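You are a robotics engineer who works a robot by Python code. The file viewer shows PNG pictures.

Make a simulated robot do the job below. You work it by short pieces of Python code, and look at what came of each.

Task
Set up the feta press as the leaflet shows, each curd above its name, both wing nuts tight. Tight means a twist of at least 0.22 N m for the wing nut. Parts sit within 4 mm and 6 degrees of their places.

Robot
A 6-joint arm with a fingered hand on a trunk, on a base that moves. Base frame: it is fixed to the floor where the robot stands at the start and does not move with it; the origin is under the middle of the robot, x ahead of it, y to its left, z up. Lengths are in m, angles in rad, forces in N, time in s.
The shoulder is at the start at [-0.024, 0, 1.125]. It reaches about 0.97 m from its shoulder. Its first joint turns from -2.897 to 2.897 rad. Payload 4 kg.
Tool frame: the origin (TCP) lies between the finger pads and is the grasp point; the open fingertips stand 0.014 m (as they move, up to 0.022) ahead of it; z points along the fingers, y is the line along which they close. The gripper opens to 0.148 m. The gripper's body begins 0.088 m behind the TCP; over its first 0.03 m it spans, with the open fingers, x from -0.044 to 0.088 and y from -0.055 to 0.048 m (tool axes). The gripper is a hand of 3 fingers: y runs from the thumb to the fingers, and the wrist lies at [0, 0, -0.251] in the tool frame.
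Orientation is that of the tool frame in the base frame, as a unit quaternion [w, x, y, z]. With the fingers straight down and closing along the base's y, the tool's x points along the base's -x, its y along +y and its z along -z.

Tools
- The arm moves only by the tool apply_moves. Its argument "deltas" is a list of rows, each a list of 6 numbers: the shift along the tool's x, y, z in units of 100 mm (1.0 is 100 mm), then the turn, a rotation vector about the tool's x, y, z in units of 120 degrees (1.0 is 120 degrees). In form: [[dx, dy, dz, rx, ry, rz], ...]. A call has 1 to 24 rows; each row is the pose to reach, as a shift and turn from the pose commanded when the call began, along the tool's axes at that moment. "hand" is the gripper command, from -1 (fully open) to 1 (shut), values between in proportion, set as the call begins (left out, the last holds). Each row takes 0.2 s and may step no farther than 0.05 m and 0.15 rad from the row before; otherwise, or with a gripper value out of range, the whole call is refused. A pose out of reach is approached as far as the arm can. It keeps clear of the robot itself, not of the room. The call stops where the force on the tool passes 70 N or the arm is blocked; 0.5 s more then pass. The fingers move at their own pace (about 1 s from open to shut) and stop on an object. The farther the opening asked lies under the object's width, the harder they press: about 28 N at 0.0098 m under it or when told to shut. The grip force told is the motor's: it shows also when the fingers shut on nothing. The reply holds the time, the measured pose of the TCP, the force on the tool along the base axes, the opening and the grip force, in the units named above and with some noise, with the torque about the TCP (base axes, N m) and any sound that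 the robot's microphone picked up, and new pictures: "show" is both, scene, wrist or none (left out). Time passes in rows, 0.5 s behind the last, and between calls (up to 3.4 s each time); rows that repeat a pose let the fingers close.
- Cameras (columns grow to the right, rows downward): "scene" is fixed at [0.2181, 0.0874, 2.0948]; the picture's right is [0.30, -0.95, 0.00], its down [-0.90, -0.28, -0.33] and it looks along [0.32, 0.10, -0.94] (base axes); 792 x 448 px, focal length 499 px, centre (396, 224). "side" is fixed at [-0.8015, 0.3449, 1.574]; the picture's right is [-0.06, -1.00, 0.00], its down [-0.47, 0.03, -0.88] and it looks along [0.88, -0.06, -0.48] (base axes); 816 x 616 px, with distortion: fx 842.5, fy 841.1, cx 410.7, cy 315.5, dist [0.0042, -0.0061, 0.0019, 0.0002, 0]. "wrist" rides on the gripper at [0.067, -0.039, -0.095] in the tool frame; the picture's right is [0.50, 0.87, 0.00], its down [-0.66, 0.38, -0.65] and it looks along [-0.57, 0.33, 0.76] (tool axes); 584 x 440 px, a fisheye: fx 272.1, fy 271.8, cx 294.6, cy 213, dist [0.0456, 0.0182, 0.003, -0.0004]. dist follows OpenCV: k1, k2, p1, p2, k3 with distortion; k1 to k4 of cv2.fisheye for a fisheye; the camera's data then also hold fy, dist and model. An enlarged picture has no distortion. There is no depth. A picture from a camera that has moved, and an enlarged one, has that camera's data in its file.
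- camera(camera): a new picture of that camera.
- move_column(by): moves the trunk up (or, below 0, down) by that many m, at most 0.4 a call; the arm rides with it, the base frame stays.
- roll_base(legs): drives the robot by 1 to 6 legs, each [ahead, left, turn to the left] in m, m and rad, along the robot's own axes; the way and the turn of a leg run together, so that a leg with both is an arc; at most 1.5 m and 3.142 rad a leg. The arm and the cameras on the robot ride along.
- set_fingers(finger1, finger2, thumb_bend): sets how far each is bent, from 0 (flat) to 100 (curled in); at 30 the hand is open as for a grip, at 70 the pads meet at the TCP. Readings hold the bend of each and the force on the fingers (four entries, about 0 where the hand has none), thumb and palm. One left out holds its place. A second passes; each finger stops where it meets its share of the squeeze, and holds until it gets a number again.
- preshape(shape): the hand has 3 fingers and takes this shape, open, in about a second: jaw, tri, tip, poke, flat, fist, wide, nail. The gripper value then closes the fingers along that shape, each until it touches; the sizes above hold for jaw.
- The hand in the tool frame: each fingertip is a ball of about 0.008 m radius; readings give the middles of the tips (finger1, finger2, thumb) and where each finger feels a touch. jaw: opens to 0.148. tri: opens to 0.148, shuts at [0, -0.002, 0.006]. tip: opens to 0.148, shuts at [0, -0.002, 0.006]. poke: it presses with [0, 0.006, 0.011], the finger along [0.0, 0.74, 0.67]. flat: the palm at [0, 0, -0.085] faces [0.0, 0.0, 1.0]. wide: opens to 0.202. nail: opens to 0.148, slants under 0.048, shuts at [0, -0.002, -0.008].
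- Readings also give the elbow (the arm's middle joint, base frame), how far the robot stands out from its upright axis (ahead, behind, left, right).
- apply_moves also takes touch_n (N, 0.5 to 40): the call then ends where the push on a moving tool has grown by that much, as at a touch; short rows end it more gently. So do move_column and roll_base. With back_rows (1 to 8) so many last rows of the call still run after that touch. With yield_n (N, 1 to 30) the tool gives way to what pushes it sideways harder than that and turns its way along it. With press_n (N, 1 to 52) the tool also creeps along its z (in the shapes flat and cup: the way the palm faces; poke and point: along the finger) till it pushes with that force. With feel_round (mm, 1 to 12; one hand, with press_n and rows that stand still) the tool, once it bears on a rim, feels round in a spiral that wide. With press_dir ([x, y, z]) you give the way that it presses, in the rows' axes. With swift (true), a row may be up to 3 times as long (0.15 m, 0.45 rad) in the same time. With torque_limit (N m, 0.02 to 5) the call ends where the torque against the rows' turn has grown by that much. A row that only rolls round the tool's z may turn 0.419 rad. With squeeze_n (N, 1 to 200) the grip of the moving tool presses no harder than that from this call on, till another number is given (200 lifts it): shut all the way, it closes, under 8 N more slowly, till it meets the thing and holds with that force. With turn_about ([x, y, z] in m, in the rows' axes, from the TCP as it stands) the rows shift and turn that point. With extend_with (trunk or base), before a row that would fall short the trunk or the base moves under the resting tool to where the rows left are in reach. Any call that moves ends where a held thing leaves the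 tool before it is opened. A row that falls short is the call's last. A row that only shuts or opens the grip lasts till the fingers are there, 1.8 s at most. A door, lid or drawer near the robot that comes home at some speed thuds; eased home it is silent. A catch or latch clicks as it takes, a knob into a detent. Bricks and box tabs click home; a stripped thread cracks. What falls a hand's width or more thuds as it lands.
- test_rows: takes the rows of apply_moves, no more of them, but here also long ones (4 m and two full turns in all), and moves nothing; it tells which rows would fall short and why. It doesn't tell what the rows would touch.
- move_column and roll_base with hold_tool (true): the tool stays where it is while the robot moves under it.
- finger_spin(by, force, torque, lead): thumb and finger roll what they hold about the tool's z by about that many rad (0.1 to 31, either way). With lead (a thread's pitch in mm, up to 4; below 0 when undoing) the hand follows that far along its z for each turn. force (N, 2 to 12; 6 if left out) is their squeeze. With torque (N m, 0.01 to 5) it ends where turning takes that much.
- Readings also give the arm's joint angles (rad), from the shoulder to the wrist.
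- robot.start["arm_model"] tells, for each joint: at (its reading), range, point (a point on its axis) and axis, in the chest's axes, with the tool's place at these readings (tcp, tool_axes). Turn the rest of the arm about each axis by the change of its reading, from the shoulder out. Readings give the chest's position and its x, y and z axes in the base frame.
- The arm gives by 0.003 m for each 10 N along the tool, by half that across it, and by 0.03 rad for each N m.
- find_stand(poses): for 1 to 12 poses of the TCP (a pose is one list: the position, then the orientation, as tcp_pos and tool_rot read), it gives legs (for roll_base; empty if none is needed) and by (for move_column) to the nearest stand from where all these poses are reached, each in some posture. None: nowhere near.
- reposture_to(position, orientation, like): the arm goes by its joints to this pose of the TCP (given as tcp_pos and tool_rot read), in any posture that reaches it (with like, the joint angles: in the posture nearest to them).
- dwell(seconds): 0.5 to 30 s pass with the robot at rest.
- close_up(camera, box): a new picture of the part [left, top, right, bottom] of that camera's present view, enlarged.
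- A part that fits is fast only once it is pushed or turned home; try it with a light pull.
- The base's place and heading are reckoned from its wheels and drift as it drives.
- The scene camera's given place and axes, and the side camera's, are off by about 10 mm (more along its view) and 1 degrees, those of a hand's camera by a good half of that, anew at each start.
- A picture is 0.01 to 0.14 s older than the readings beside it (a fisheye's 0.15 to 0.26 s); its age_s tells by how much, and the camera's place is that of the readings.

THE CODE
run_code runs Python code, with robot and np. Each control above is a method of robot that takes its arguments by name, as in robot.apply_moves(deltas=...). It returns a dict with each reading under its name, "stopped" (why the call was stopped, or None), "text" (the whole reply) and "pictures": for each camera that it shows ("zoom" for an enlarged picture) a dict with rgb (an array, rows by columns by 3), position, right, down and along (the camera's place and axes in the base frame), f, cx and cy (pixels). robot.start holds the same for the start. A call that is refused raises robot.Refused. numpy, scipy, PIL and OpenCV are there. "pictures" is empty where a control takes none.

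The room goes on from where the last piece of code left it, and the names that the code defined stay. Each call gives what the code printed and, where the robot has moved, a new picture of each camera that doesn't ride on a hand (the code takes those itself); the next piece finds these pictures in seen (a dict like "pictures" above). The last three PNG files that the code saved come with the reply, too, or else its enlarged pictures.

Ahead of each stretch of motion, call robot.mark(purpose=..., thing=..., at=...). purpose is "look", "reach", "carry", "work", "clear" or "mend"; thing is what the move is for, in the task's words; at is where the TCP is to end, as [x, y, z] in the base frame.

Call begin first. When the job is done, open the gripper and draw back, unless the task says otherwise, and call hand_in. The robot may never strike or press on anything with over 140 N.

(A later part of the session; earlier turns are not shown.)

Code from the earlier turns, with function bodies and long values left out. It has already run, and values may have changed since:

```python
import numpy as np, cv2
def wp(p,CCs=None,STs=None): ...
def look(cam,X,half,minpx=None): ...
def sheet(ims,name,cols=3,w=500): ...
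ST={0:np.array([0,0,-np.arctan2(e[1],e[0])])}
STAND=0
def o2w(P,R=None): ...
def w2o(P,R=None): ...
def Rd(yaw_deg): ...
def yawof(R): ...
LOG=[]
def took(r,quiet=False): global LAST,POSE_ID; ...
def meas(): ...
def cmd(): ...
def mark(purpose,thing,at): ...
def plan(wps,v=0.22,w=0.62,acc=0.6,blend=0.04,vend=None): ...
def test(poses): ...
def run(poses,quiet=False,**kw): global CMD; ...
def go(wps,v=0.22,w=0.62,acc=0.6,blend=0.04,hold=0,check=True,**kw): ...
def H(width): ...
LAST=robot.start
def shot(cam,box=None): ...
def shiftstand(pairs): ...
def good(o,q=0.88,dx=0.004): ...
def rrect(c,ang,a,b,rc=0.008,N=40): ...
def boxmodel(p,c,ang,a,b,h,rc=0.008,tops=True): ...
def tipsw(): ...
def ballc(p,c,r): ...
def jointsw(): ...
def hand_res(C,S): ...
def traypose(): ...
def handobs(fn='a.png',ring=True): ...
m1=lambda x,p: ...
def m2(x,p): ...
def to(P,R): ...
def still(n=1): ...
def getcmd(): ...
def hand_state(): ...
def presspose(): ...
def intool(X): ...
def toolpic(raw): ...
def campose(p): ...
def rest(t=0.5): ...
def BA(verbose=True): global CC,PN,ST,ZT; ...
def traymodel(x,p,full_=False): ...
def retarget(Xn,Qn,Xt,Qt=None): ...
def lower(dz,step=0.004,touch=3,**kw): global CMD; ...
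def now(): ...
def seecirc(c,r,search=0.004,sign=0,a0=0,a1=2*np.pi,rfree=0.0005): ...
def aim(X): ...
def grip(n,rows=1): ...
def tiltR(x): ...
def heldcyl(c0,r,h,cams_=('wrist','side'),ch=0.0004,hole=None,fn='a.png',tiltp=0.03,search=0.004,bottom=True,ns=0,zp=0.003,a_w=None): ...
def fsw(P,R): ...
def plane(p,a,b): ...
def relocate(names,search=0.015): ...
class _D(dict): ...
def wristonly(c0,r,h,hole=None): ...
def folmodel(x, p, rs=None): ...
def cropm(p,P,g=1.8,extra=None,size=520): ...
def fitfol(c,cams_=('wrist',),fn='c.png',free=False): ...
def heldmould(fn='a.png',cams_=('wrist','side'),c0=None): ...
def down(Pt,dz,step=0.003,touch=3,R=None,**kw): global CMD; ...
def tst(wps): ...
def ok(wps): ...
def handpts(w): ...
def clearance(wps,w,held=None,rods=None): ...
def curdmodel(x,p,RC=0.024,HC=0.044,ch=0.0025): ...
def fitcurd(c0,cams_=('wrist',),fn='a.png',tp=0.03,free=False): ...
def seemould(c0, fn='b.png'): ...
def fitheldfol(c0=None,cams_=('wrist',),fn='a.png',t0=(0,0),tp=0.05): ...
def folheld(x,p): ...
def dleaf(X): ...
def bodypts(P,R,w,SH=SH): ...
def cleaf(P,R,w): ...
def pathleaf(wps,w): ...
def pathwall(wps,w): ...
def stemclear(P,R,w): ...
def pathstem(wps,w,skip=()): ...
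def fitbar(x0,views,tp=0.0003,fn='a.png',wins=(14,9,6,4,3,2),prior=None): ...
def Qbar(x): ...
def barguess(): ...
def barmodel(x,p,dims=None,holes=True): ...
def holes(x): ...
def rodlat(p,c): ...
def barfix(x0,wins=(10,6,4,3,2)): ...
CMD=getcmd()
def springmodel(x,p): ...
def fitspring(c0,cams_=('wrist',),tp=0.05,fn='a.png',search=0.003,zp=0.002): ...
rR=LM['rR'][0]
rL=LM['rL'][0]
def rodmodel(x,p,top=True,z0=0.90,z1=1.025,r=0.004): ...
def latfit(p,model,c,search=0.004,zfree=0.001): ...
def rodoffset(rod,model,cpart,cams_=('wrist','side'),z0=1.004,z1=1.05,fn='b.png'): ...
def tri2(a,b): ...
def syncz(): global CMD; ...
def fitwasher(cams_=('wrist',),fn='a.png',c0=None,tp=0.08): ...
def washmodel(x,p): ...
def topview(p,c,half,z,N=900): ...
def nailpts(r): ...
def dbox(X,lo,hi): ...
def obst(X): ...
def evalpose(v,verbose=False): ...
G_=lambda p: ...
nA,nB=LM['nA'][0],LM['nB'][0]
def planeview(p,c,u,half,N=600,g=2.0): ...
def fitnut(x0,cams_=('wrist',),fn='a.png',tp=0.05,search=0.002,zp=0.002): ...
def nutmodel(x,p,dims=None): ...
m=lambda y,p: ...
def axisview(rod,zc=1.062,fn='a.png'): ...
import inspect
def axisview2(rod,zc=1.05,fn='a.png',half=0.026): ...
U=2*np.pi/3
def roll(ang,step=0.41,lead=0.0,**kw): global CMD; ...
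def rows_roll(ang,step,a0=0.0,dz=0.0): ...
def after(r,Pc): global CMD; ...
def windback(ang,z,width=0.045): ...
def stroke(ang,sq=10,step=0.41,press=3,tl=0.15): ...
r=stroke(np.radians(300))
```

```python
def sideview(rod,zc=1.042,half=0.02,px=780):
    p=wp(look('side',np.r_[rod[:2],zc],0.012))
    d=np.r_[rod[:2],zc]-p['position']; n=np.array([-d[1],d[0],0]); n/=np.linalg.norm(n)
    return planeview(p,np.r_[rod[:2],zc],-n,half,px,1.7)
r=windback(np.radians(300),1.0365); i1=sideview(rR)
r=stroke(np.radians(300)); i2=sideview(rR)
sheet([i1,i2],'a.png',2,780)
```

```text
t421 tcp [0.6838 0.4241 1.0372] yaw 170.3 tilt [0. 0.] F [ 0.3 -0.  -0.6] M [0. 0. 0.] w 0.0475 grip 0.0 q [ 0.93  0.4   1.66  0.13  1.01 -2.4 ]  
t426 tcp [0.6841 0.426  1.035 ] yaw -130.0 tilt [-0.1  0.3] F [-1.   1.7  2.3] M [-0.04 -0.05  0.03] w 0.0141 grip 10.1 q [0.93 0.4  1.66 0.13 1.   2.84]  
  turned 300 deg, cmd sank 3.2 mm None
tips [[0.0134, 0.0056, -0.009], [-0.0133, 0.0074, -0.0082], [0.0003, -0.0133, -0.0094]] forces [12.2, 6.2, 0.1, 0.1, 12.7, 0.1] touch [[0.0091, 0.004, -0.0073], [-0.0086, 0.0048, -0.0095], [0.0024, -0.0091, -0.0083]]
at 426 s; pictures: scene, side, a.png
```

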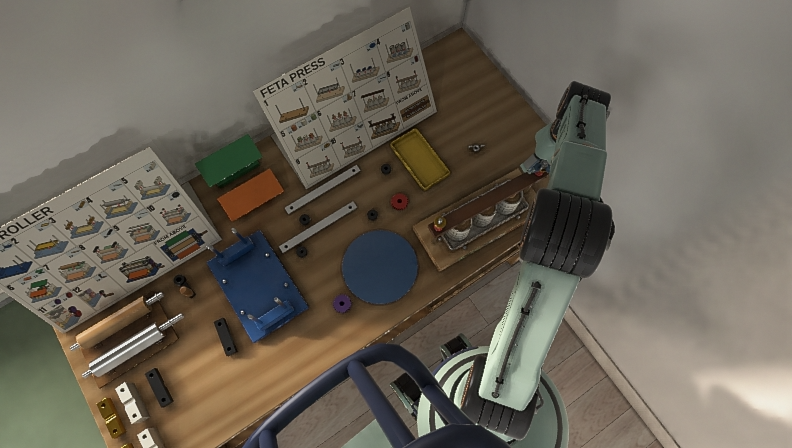

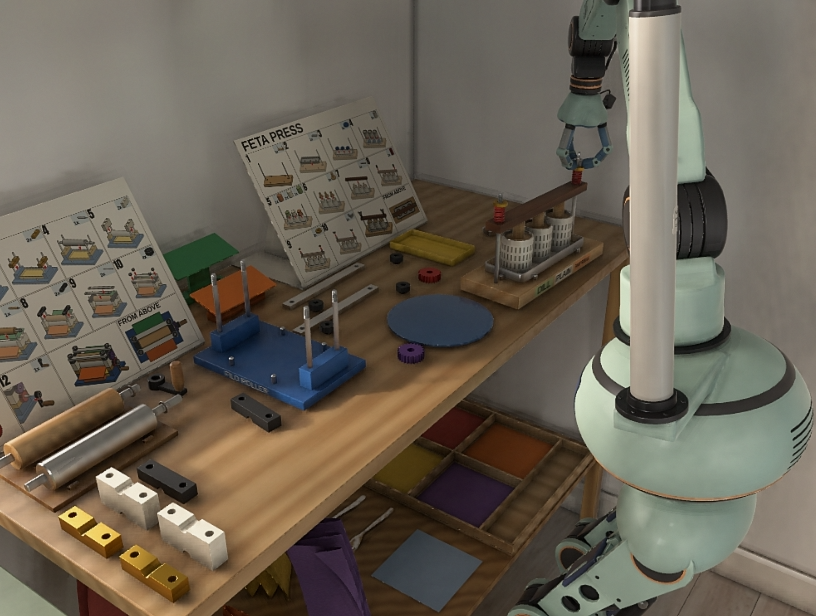

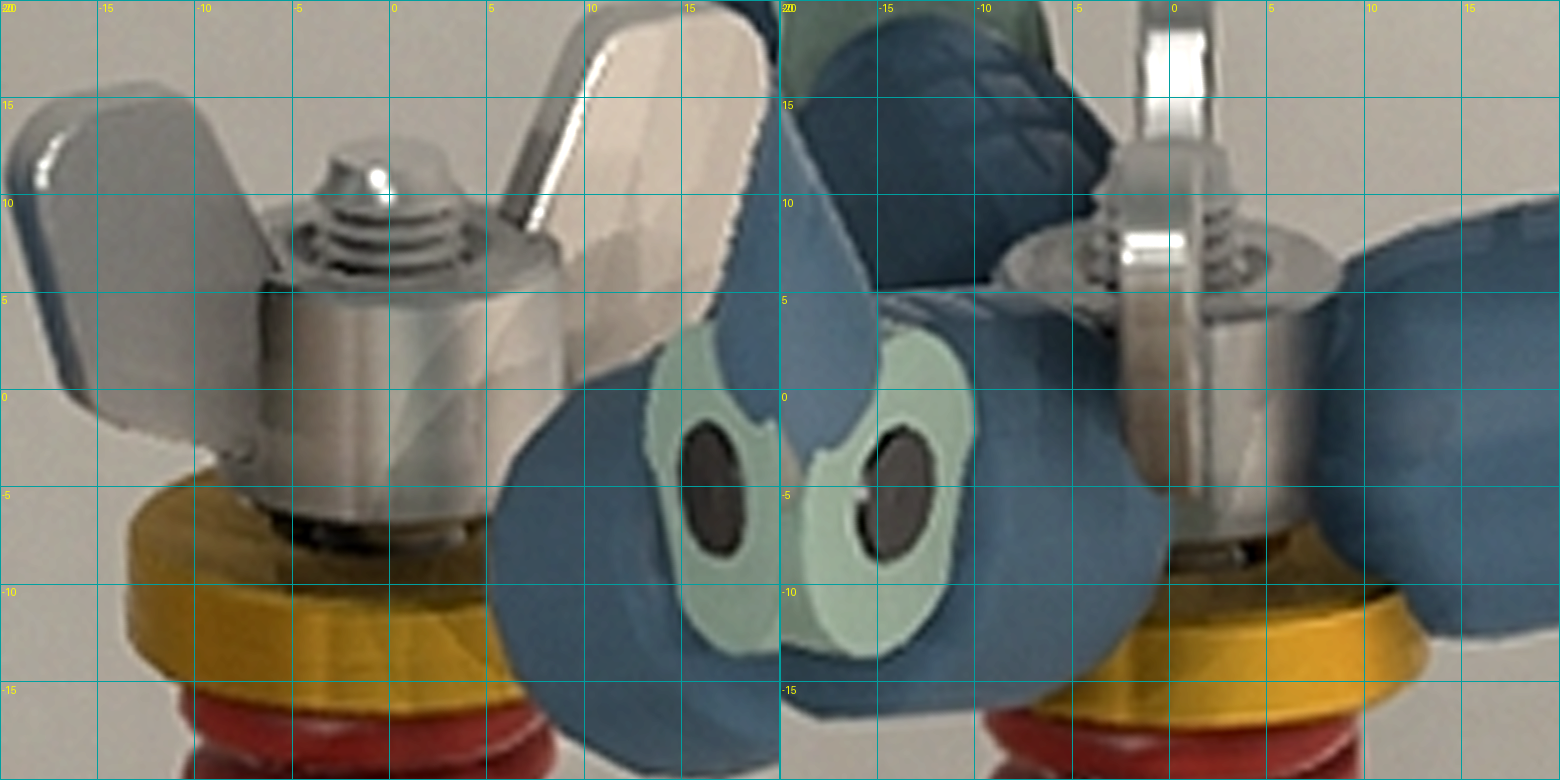

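```python
def stroke(ang,sq=10,step=0.41,press=None,tl=0.15):
    Pc,Rc=cmd(); q0=LAST['joint angles'][-1]
    rows=[[0.]*6]+rows_roll(ang,step); kw={} if press is None else dict(press_n=press)
    r=robot.apply_moves(deltas=rows,hand=1,squeeze_n=sq,torque_limit=tl,**kw); after(r,Pc)
    print('  turned %.0f deg, cmd sank %.1f mm'%(np.degrees(LAST['joint angles'][-1]-q0),(Pc[2]-cmd()[0][2])*1e3), r['stopped']); hand_state(); return r
r=windback(np.radians(300),1.0360); i1=sideview(rR)
r=stroke(np.radians(300)); i2=sideview(rR)
sheet([i1,i2],'a.png',2,780)
```

```text
t430 tcp [0.6853 0.4234 1.0355] yaw 170.5 tilt [-0.1 -0.2] F [ 0.  -0.4  1. ] M [ 0.01  0.01 -0.01] w 0.0474 grip 0.1 q [ 0.93  0.4   1.65  0.12  1.02 -2.4 ]  
t435 tcp [0.6851 0.4229 1.0356] yaw -129.8 tilt [-0.1  0. ] F [-1.4 -2.7  0.3] M [-0.03  0.04  0.07] w 0.0153 grip 10.2 q [0.93 0.4  1.65 0.13 1.01 2.83]  
  turned 300 deg, cmd sank 0.5 mm None
tips [[0.0149, 0.0077, -0.0079], [-0.0144, 0.008, -0.0066], [-0.0014, -0.0153, -0.0098]] forces [12.6, 12.1, 0.1, 0.0, 3.3, 0.0] touch [[0.0123, 0.0038, -0.0006], [-0.0115, 0.0029, -0.0001], [0.0003, -0.0102, -0.0093]]
at 435 s; pictures: scene, side, a.png
```

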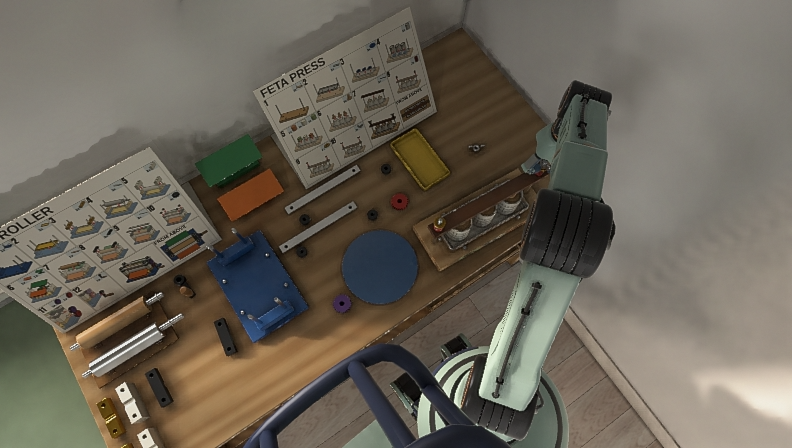

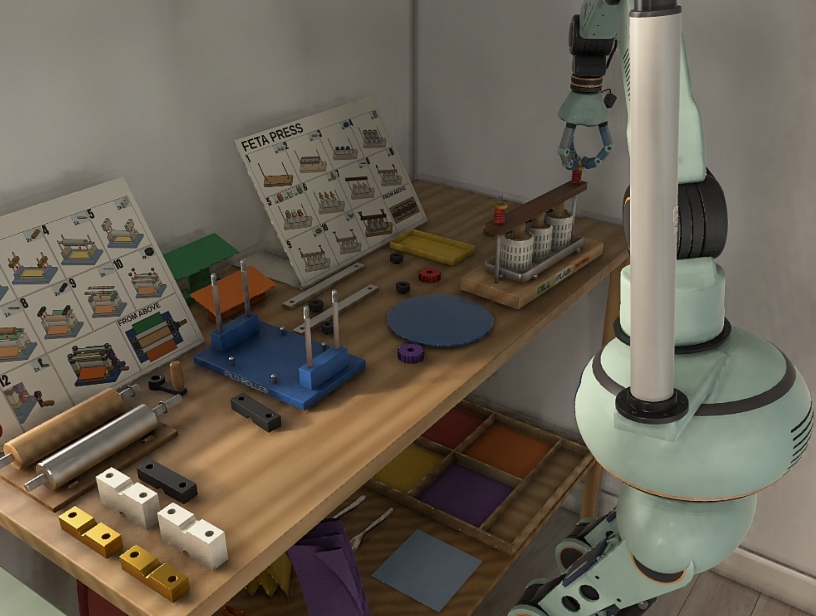

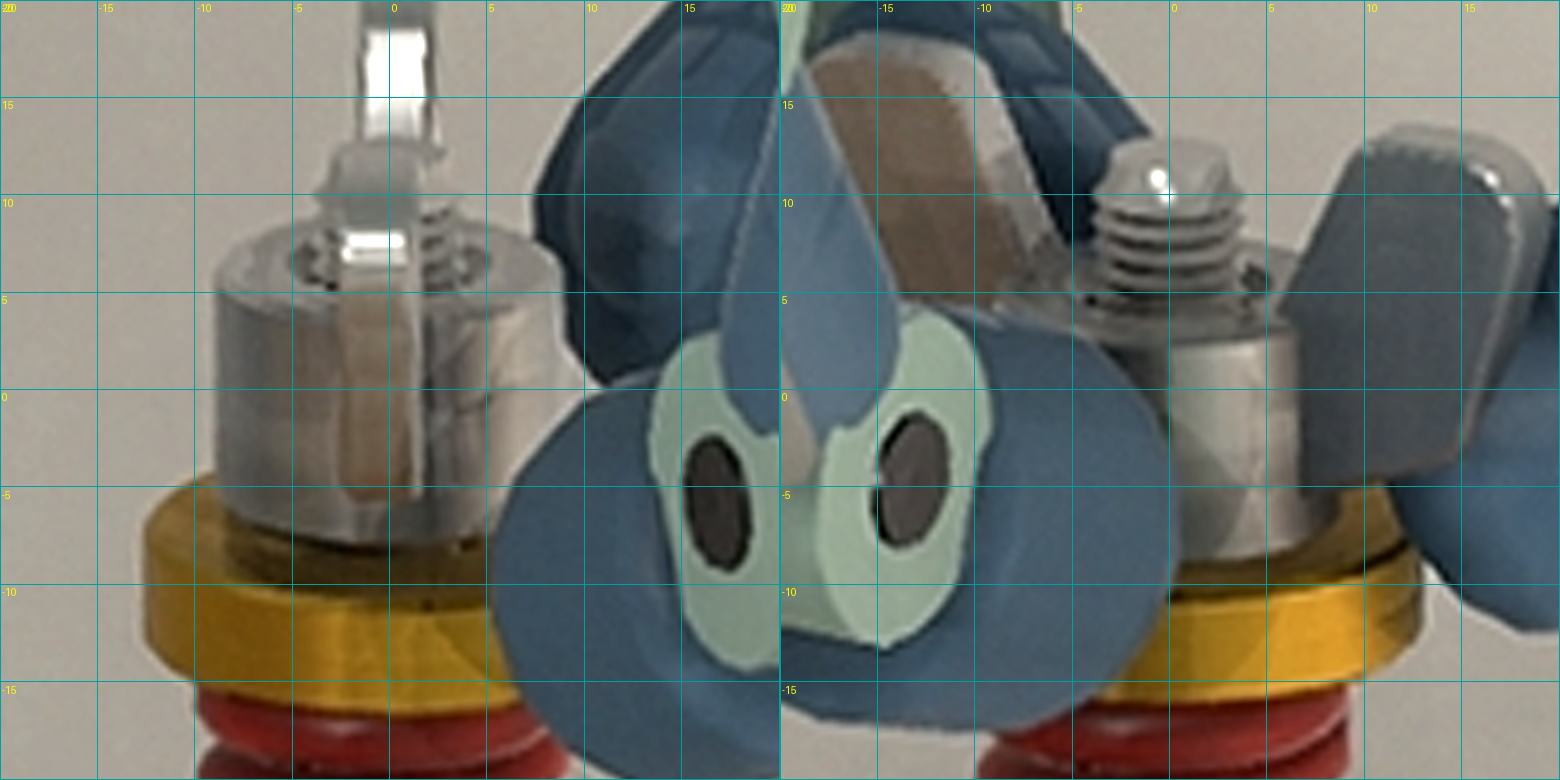

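```python
r=windback(np.radians(300),1.0373); i1=sideview(rR); hand_state()
print(meas()[0],cmd()[0])
axisview2(rR,1.046)
```

```text
t439 tcp [0.6842 0.4235 1.0377] yaw 170.3 tilt [-0.2  0.1] F [ 0.   1.2 -0.2] M [ 0.01 -0.    0.02] w 0.0425 grip 0.0 q [ 0.93  0.4   1.65  0.13  1.02 -2.4 ]  
tips [[0.0264, 0.0158, -0.0085], [-0.0258, 0.0145, -0.0074], [-0.0001, -0.0296, -0.0079]] forces [0.0, 0.0, 0.0, 0.0, 0.1, 0.1] touch None
[0.6842 0.4235 1.0377] [0.6842 0.4247 1.038 ]
at 439 s; pictures: scene, side, a.png
```

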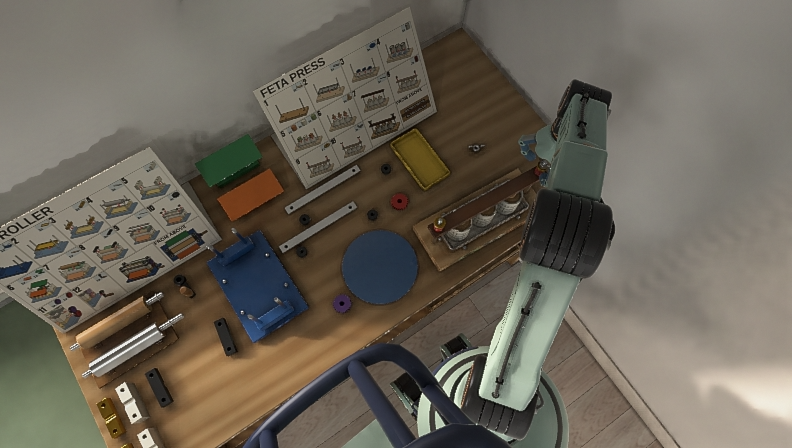

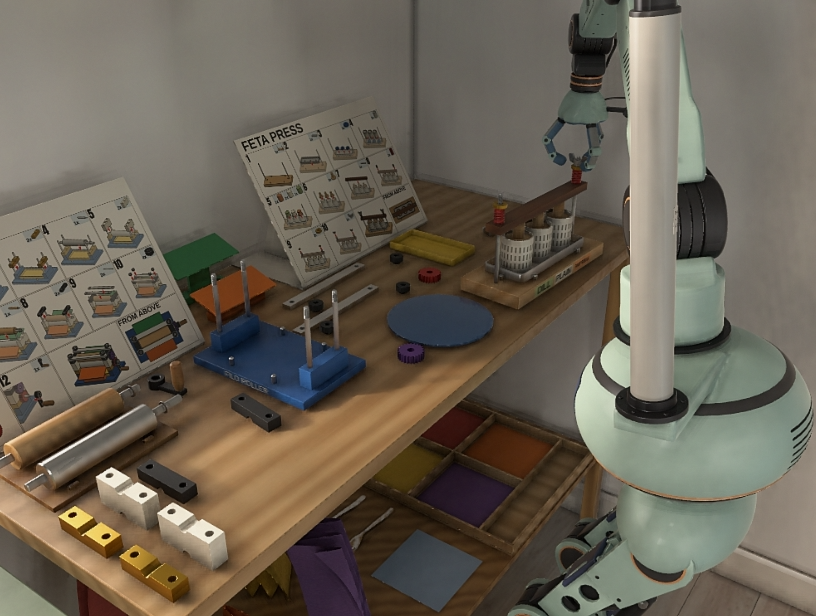

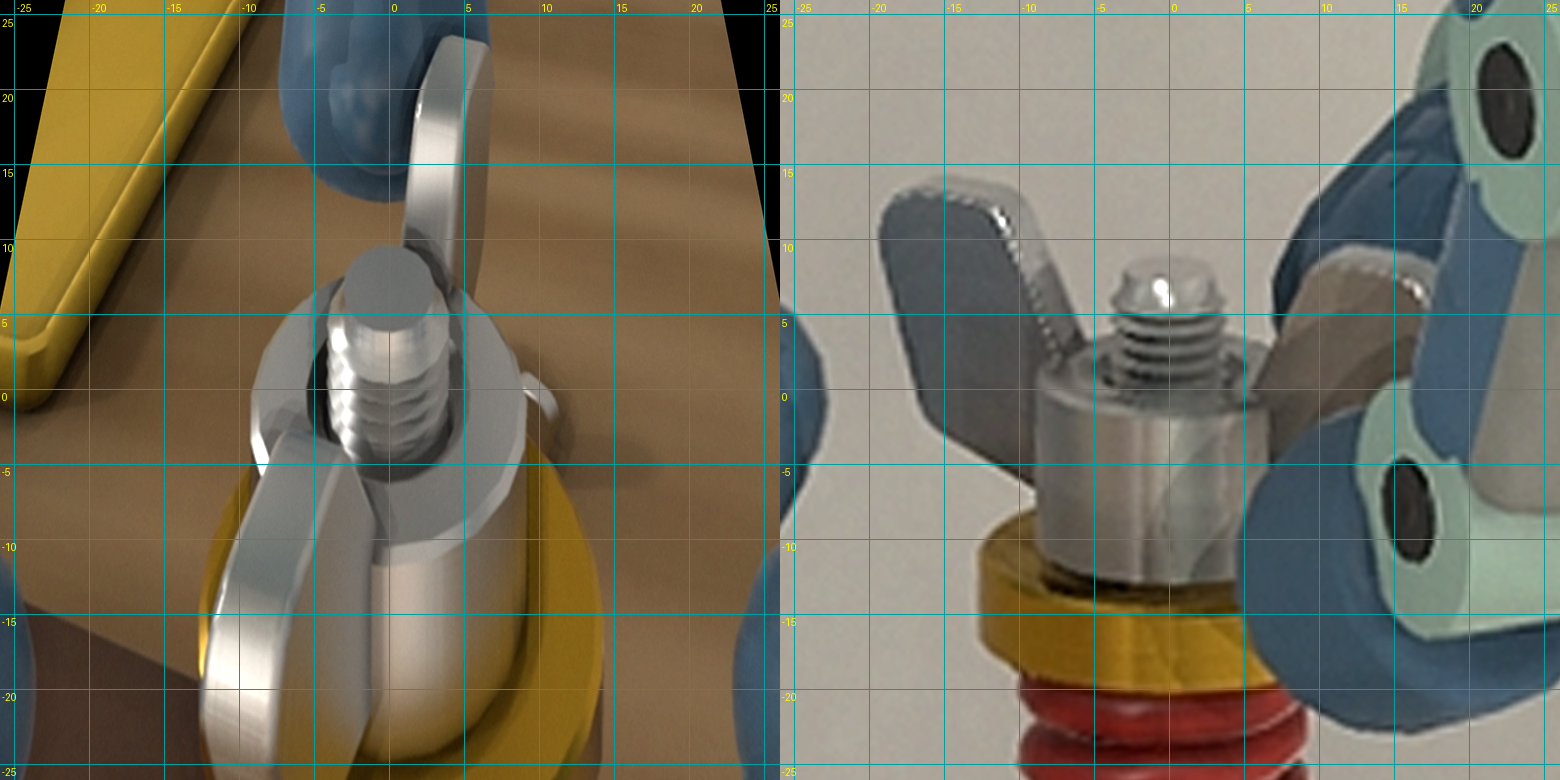

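```python
def stroke2(a_fast,a_slow,sq=18,slow=0.15,tl=0.27,dz=0.0):
    Pc,Rc=cmd(); q0=LAST['joint angles'][-1]
    rows=[[0.]*6]+(rows_roll(a_fast,0.41) if a_fast>0 else [])+rows_roll(a_slow,slow,a_fast)
    assert len(rows)<=24, len(rows)
    r=robot.apply_moves(deltas=rows,hand=1,squeeze_n=sq,torque_limit=tl); after(r,Pc)
    print('  turned %.0f deg'%(np.degrees(LAST['joint angles'][-1]-q0)), r['stopped']); hand_state(); return r
r=stroke2(np.radians(185),np.radians(118))
print(r['text'])
axisview2(rR,1.046)
```

```text
t445 tcp [0.6836 0.4228 1.0362] yaw -132.9 tilt [-0.1  0.2] F [-3.6 -4.6  0.2] M [-0.03 -0.03  0.01] w 0.0127 grip 18.3 q [0.93 0.4  1.66 0.13 1.01 2.88]  
  turned 303 deg None
tips [[0.012, 0.0061, -0.0078], [-0.0111, 0.0077, -0.008], [0.0003, -0.0151, -0.0084]] forces [15.7, 16.8, 0.0, 0.0, 13.5, 0.0] touch [[0.0078, 0.0035, -0.0059], [-0.0072, 0.0033, -0.0062], [-0.0004, -0.0101, -0.0069]]
t: 444.8
tcp_pos: [0.7986, -0.1048, 1.0362]
tool_rot: [-0.002, 0.751, -0.661, -0.001]
wrist_force: [-5.7, -1.2, 0.2]
moment: [-0.04, 0.0, 0.01]
width: 0.0127
finger_force: 18.3
shape: nail
bend: [72.0, 72.0, 59.0]
finger forces: [15.7, 16.8, 0.0, 0.0, 13.5, 0.0]
fingertips: [[0.012, 0.0061, -0.0078], [-0.0111, 0.0077, -0.008], [0.0003, -0.0151, -0.0084]]
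touch: [[0.0078, 0.0035, -0.0059], [-0.0072, 0.0033, -0.0062], [-0.0004, -0.0101, -0.0069]]
joint angles: [0.934, 0.398, 0.0, 1.658, 0.131, 1.011, 2.885]
elbow: [0.488, -0.0704, 1.4377]
joints allow a turn about the tool's z of: [0.0, -5.76]
trunk travel left (down, up): [-0.275, 0.042]
robot x, y, heading: [0.298, -0.0732, 0.872]
stands out: [0.357, 0.278, 0.334, 0.511]
chest position: [0.2616, -0.1158, 1.1291]
chest axes: [[0.6381, 0.7586, -0.1318], [-0.7653, 0.6437, -0.0002], [0.0847, 0.101, 0.9913]]
at 445 s; pictures: scene, side, a.png
```

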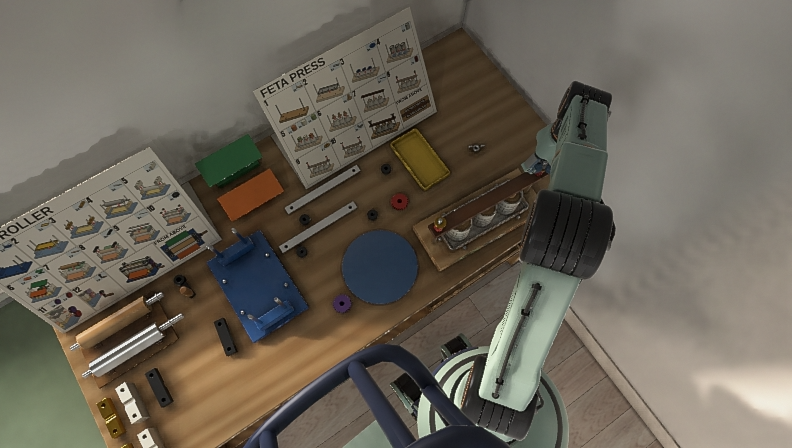

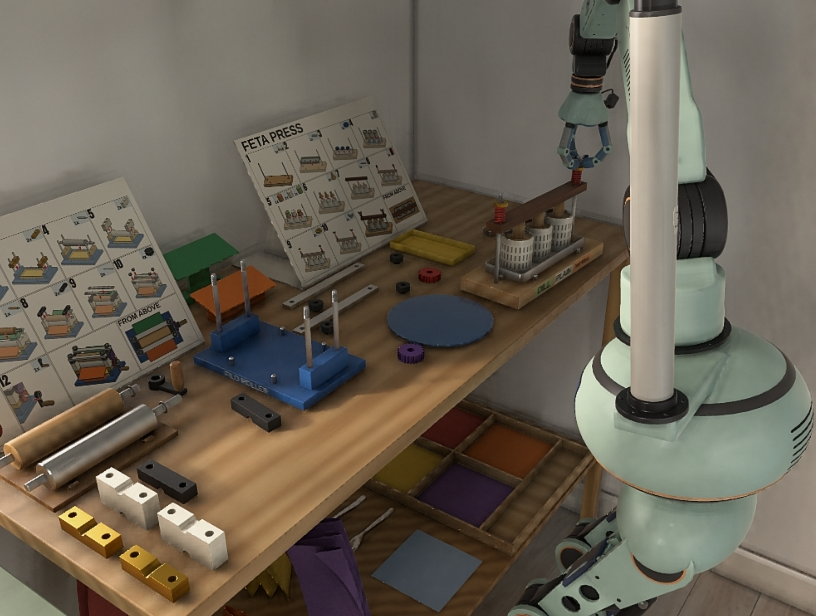

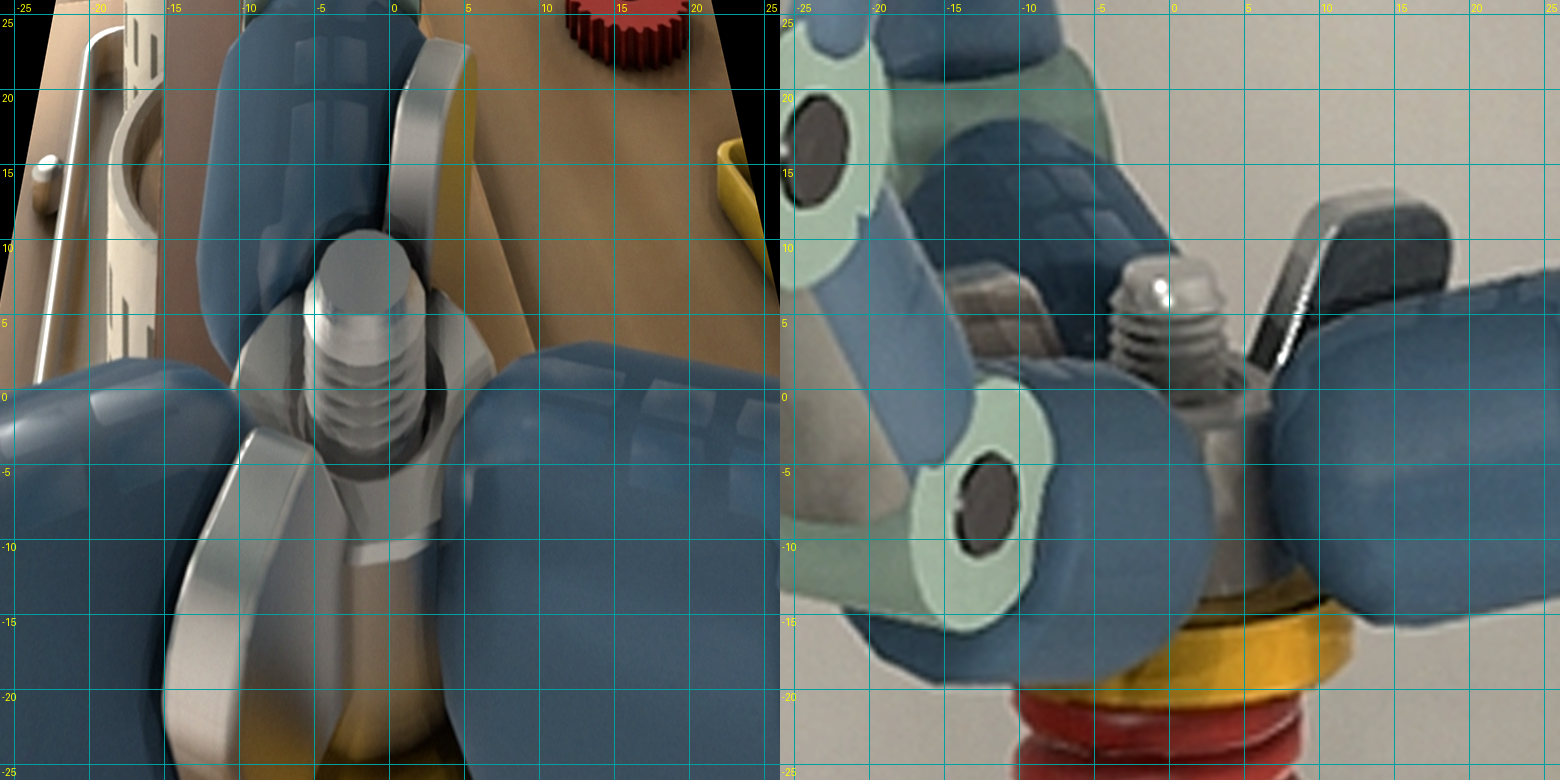

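```python
r=windback(np.radians(180),1.0368); hand_state()
print(meas()[0],cmd()[0])
axisview2(rR,1.046)
```

```text
t449 tcp [0.6835 0.4237 1.0378] yaw 47.3 tilt [-0.1 -0.2] F [-0.1  0.2 -0.5] M [ 0.01 -0.03  0.01] w 0.0472 grip 0.1 q [ 0.93  0.4   1.65  0.12  1.02 -0.25]  
tips [[0.0262, 0.0152, -0.0081], [-0.0257, 0.0161, -0.0084], [0.0005, -0.0305, -0.008]] forces [0.1, 0.1, 0.0, 0.0, 0.0, 0.0] touch None
[0.6835 0.4237 1.0378] [0.6842 0.4247 1.0364]
at 449 s; pictures: scene, side, a.png
```

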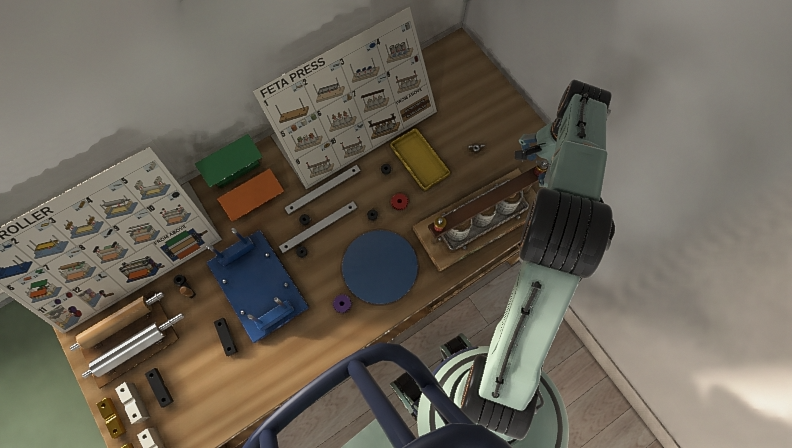

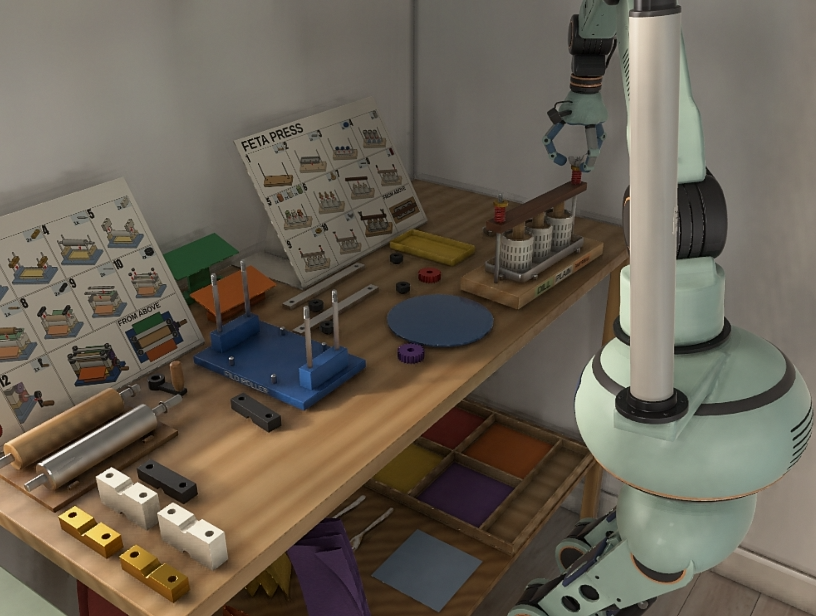

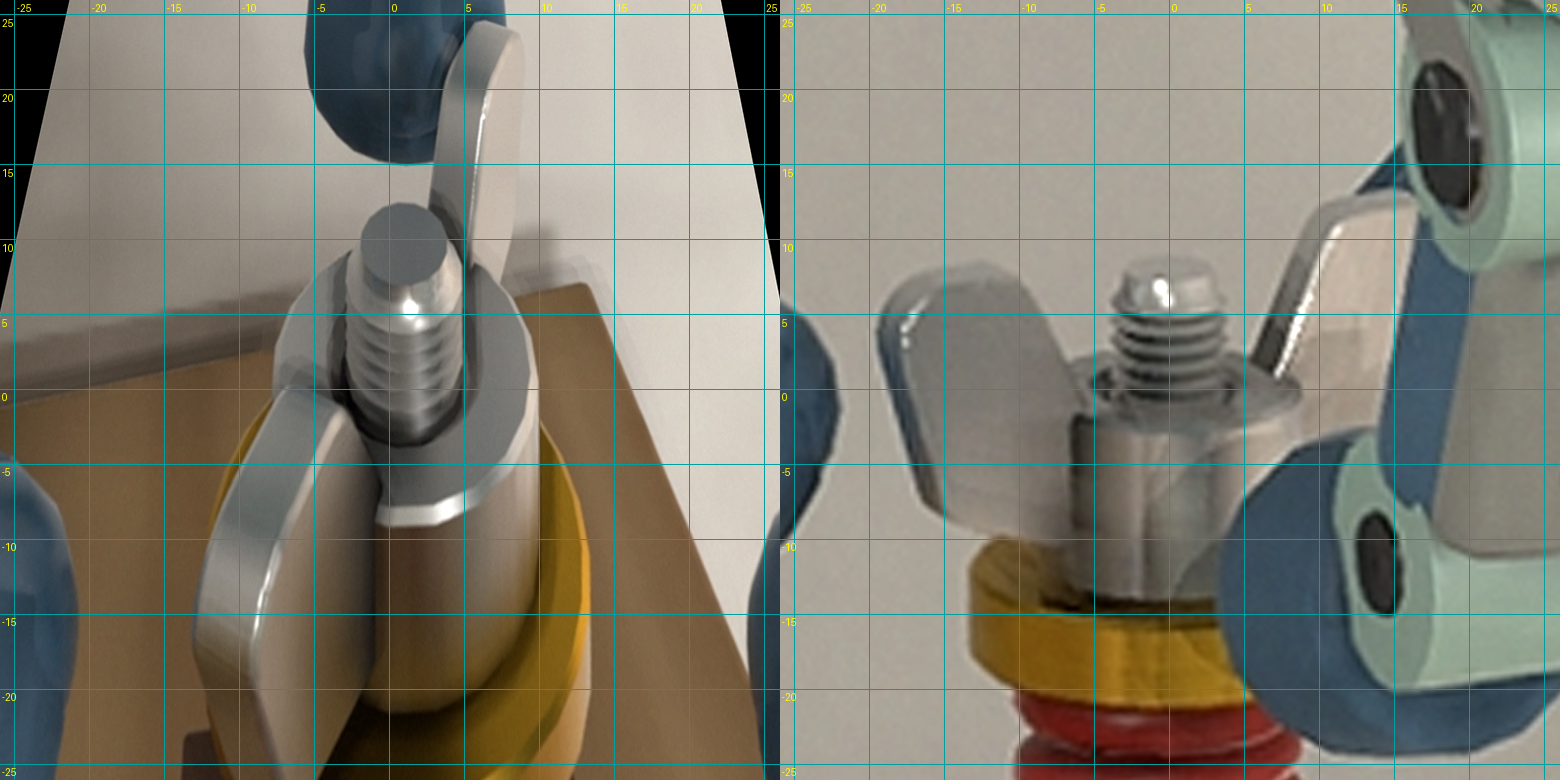

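```python
i1=sideview(rR,1.02,0.04); i2=sideview(rL,1.02,0.04)
def sideview2(rod,zc,half,px=780,h2=None):
    p=wp(look('side',np.r_[rod[:2],zc],h2 or half))
    d=np.r_[rod[:2],zc]-p['position']; n=np.array([-d[1],d[0],0]); n/=np.linalg.norm(n)
    return planeview(p,np.r_[rod[:2],zc],-n,half,px,1.7)
sheet([sideview2(rR,1.02,0.04),sideview2(rL,1.02,0.04)],'a.png',2,780)
```

```text
at 449 s; pictures: a.png
```

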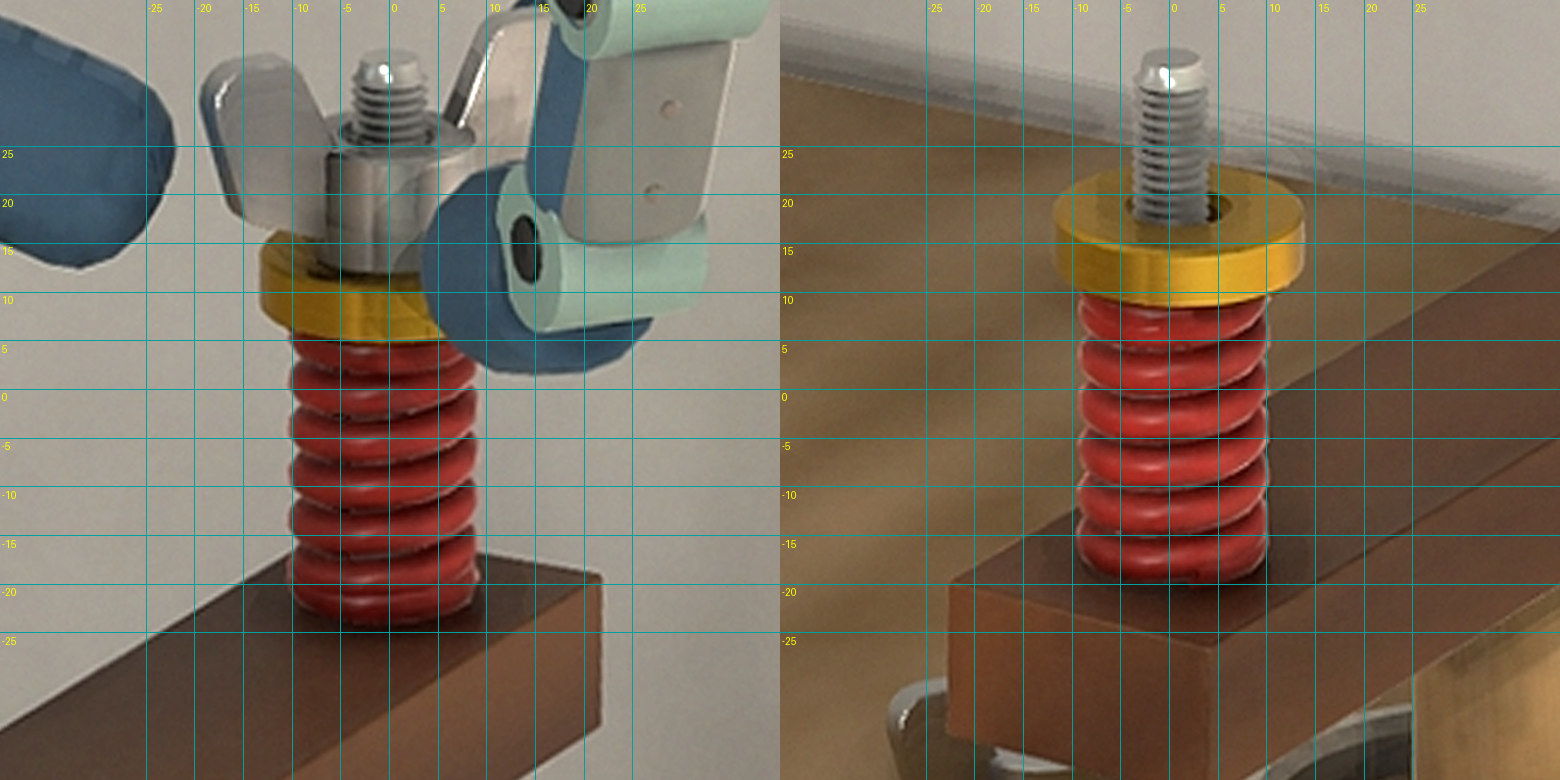

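```python
mark('mend','wing nut',np.r_[rR[:2],1.0372])
Pc,Rc=cmd(); dz=Pc[2]-1.0372
r=robot.apply_moves(deltas=rows_roll(0.14,0.14,0,dz)+rows_roll(np.radians(120)-0.14,0.41,0.14,dz)); after(r,Pc)
r=stroke(-np.radians(270),sq=10,tl=0.2)
sheet([sideview2(rR,1.03,0.025),sideview2(rL,1.03,0.025)],'a.png',2,780)
```

```text
t451 tcp [0.6831 0.4235 1.0383] yaw -73.1 tilt [-0.3  0.1] F [-0.2 -0.7  0.3] M [ 0.03 -0.02  0.  ] w 0.0472 grip 0.2 q [0.94 0.4  1.65 0.13 1.02 1.84]  
t455 tcp [0.6845 0.4242 1.037 ] yaw -162.6 tilt [0. 0.] F [-0.7  1.3 -0.4] M [-0.02 -0.01 -0.03] w 0.0154 grip 10.1 q [ 0.93  0.4   1.65  0.12  1.01 -2.87]  
  turned -270 deg, cmd sank -0.6 mm None
tips [[0.0143, 0.0069, -0.009], [-0.0117, 0.0066, -0.0084], [0.0002, -0.0135, -0.0084]] forces [3.7, 11.4, 0.1, 0.0, 9.4, 0.1] touch [[0.0078, 0.0077, -0.0064], [-0.0082, 0.0042, -0.0076], [-0.004, -0.0106, -0.0088]]
at 455 s; pictures: scene, side, a.png
```

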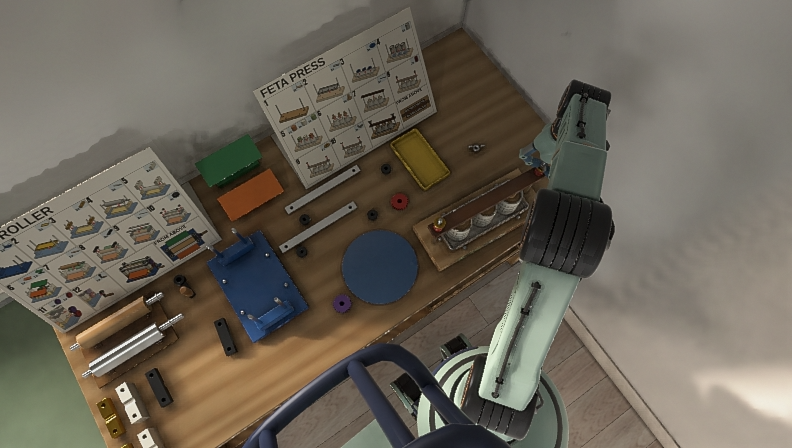

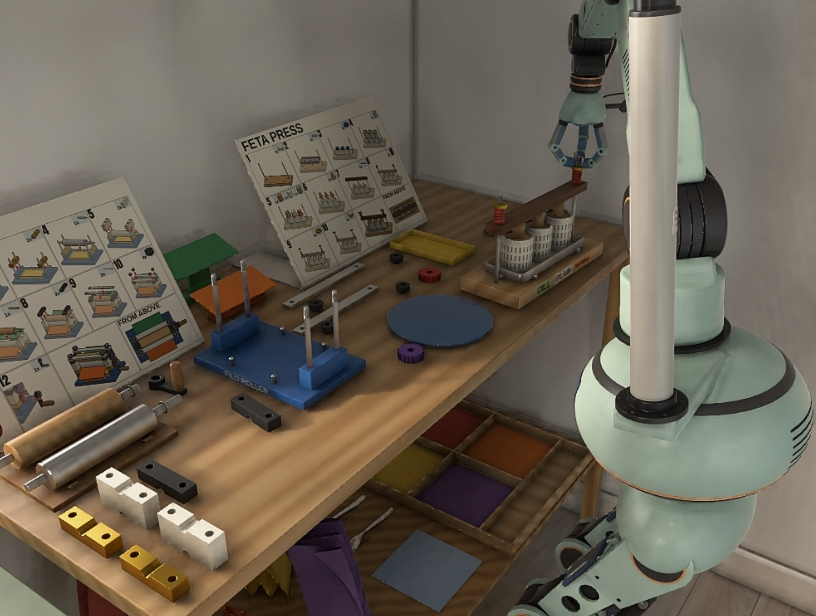

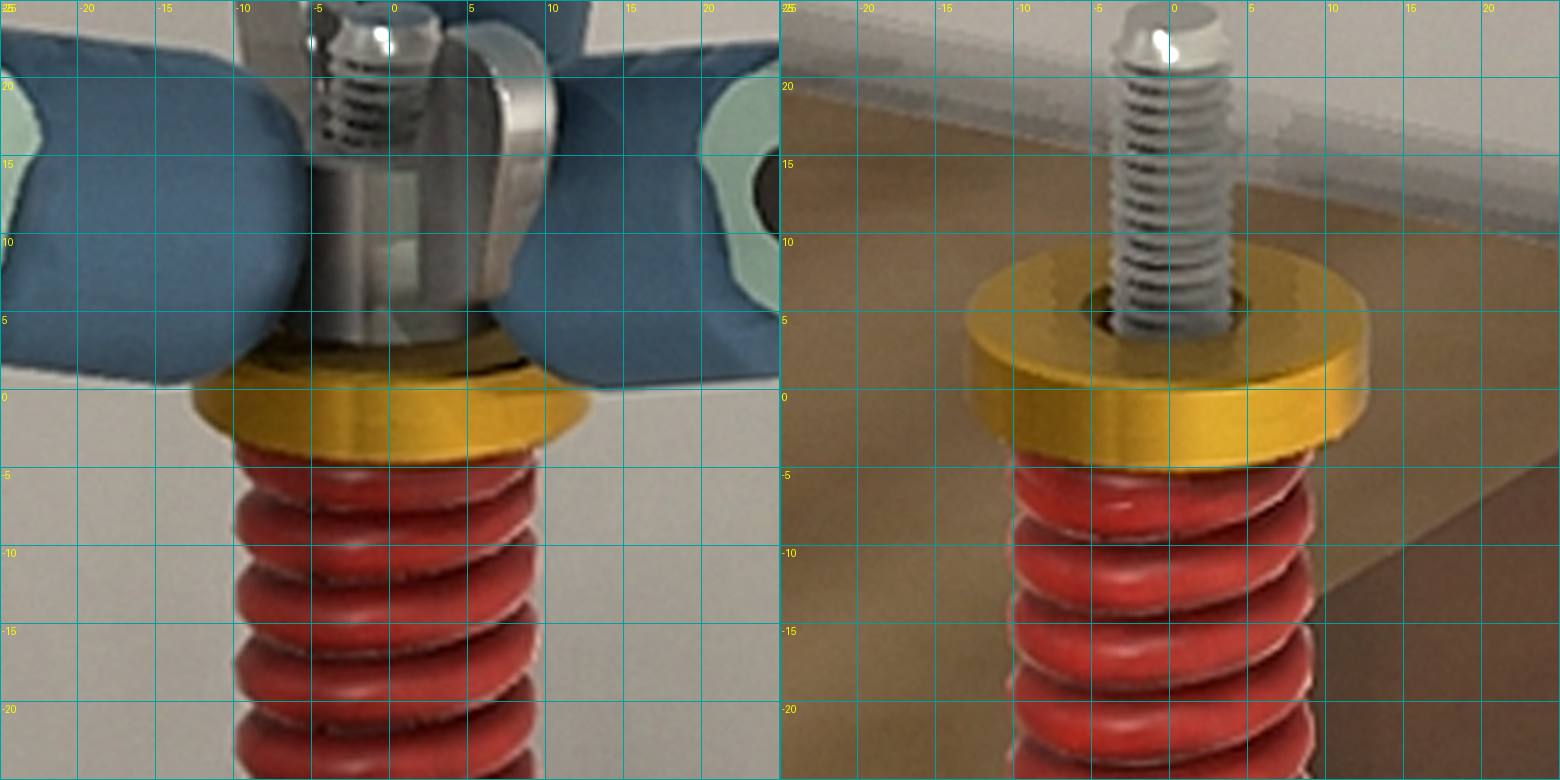

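```python
print(nA,nB, type(LOG[-1]))
for r in LOG:
    try:
        if 380<r['t']<399: print(r['t'], o2w(np.array(r['tcp_pos'])) if False else r['tcp_pos'], r['width'], r['wrist_force'], r['joint angles'][-1], r.get('stopped'))
    except Exception as e: print(e); break
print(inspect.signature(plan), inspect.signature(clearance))
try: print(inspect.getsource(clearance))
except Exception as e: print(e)
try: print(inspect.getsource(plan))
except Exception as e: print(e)
print(ST[STAND] if hasattr(ST,'__getitem__') else ST)
```

```text
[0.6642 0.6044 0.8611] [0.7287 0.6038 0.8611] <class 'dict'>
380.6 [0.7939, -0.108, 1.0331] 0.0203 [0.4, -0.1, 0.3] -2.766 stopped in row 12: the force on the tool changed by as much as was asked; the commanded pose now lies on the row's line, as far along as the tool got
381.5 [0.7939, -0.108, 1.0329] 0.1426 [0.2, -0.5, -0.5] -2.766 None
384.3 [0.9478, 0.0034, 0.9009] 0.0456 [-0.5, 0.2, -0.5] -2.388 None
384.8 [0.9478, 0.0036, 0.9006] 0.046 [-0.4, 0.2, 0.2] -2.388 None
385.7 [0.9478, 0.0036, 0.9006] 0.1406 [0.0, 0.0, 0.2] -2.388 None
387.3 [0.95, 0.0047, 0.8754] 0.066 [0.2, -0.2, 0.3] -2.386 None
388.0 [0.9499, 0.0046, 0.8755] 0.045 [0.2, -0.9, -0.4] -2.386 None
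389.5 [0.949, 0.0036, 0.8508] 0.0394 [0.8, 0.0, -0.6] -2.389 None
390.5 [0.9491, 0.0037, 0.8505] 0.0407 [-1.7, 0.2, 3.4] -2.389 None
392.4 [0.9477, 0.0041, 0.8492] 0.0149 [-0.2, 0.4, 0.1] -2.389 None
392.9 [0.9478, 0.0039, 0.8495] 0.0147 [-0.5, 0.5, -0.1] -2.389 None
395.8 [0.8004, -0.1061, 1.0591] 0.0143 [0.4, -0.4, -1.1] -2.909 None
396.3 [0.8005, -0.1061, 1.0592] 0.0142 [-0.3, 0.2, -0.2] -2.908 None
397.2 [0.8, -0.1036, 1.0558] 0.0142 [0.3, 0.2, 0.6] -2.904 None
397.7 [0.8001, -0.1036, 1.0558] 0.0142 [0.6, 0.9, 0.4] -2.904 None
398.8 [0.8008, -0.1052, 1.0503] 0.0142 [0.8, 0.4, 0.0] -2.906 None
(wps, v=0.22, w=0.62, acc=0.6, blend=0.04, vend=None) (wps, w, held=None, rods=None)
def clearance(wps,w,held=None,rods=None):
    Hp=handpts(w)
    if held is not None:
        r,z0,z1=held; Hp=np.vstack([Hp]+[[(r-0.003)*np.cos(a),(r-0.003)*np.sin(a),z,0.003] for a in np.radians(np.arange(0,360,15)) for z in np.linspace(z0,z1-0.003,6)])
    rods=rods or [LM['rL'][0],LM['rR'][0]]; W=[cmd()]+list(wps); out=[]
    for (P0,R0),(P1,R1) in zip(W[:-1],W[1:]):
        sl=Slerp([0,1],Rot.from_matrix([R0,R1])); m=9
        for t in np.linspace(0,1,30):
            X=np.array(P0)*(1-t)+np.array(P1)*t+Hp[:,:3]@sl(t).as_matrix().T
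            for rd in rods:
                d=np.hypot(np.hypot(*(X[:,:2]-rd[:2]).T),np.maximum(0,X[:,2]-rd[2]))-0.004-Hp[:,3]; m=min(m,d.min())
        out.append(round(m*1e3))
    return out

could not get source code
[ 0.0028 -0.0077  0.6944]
at 455 s; pictures: none, as the robot has not moved
```

```python
Pc,Rc=cmd(); y0=yawof(Rc)%360; print(y0)
W=[(np.r_[Pc[:2],1.085],Rc),(np.array([0.672,0.545,1.075]),Rd(188)),(np.r_[nA[:2],0.99],Rd(181)),(np.r_[nA[:2],0.885],Rd(181))]
print(clearance(W,0.045), test(plan(W)))
cl=clearance(W,0.045)
if min(cl[1:])>=12:
    mark('clear','wing nut',W[0][0])
    run(still(1),hand=H(0.043))
    mark('reach','wing nut',np.r_[nA[:2],0.8505])
    go(W,blend=0.025)
    rest()
    x,bot=fitnut(np.r_[nA,0,0,np.radians(151)])
    print(now()[0],cmd()[0],meas()[0])
```

```text
197.1304967974879
[15, 11, 71, 77] every row is in reach
at 455 s; pictures: scene, side
```

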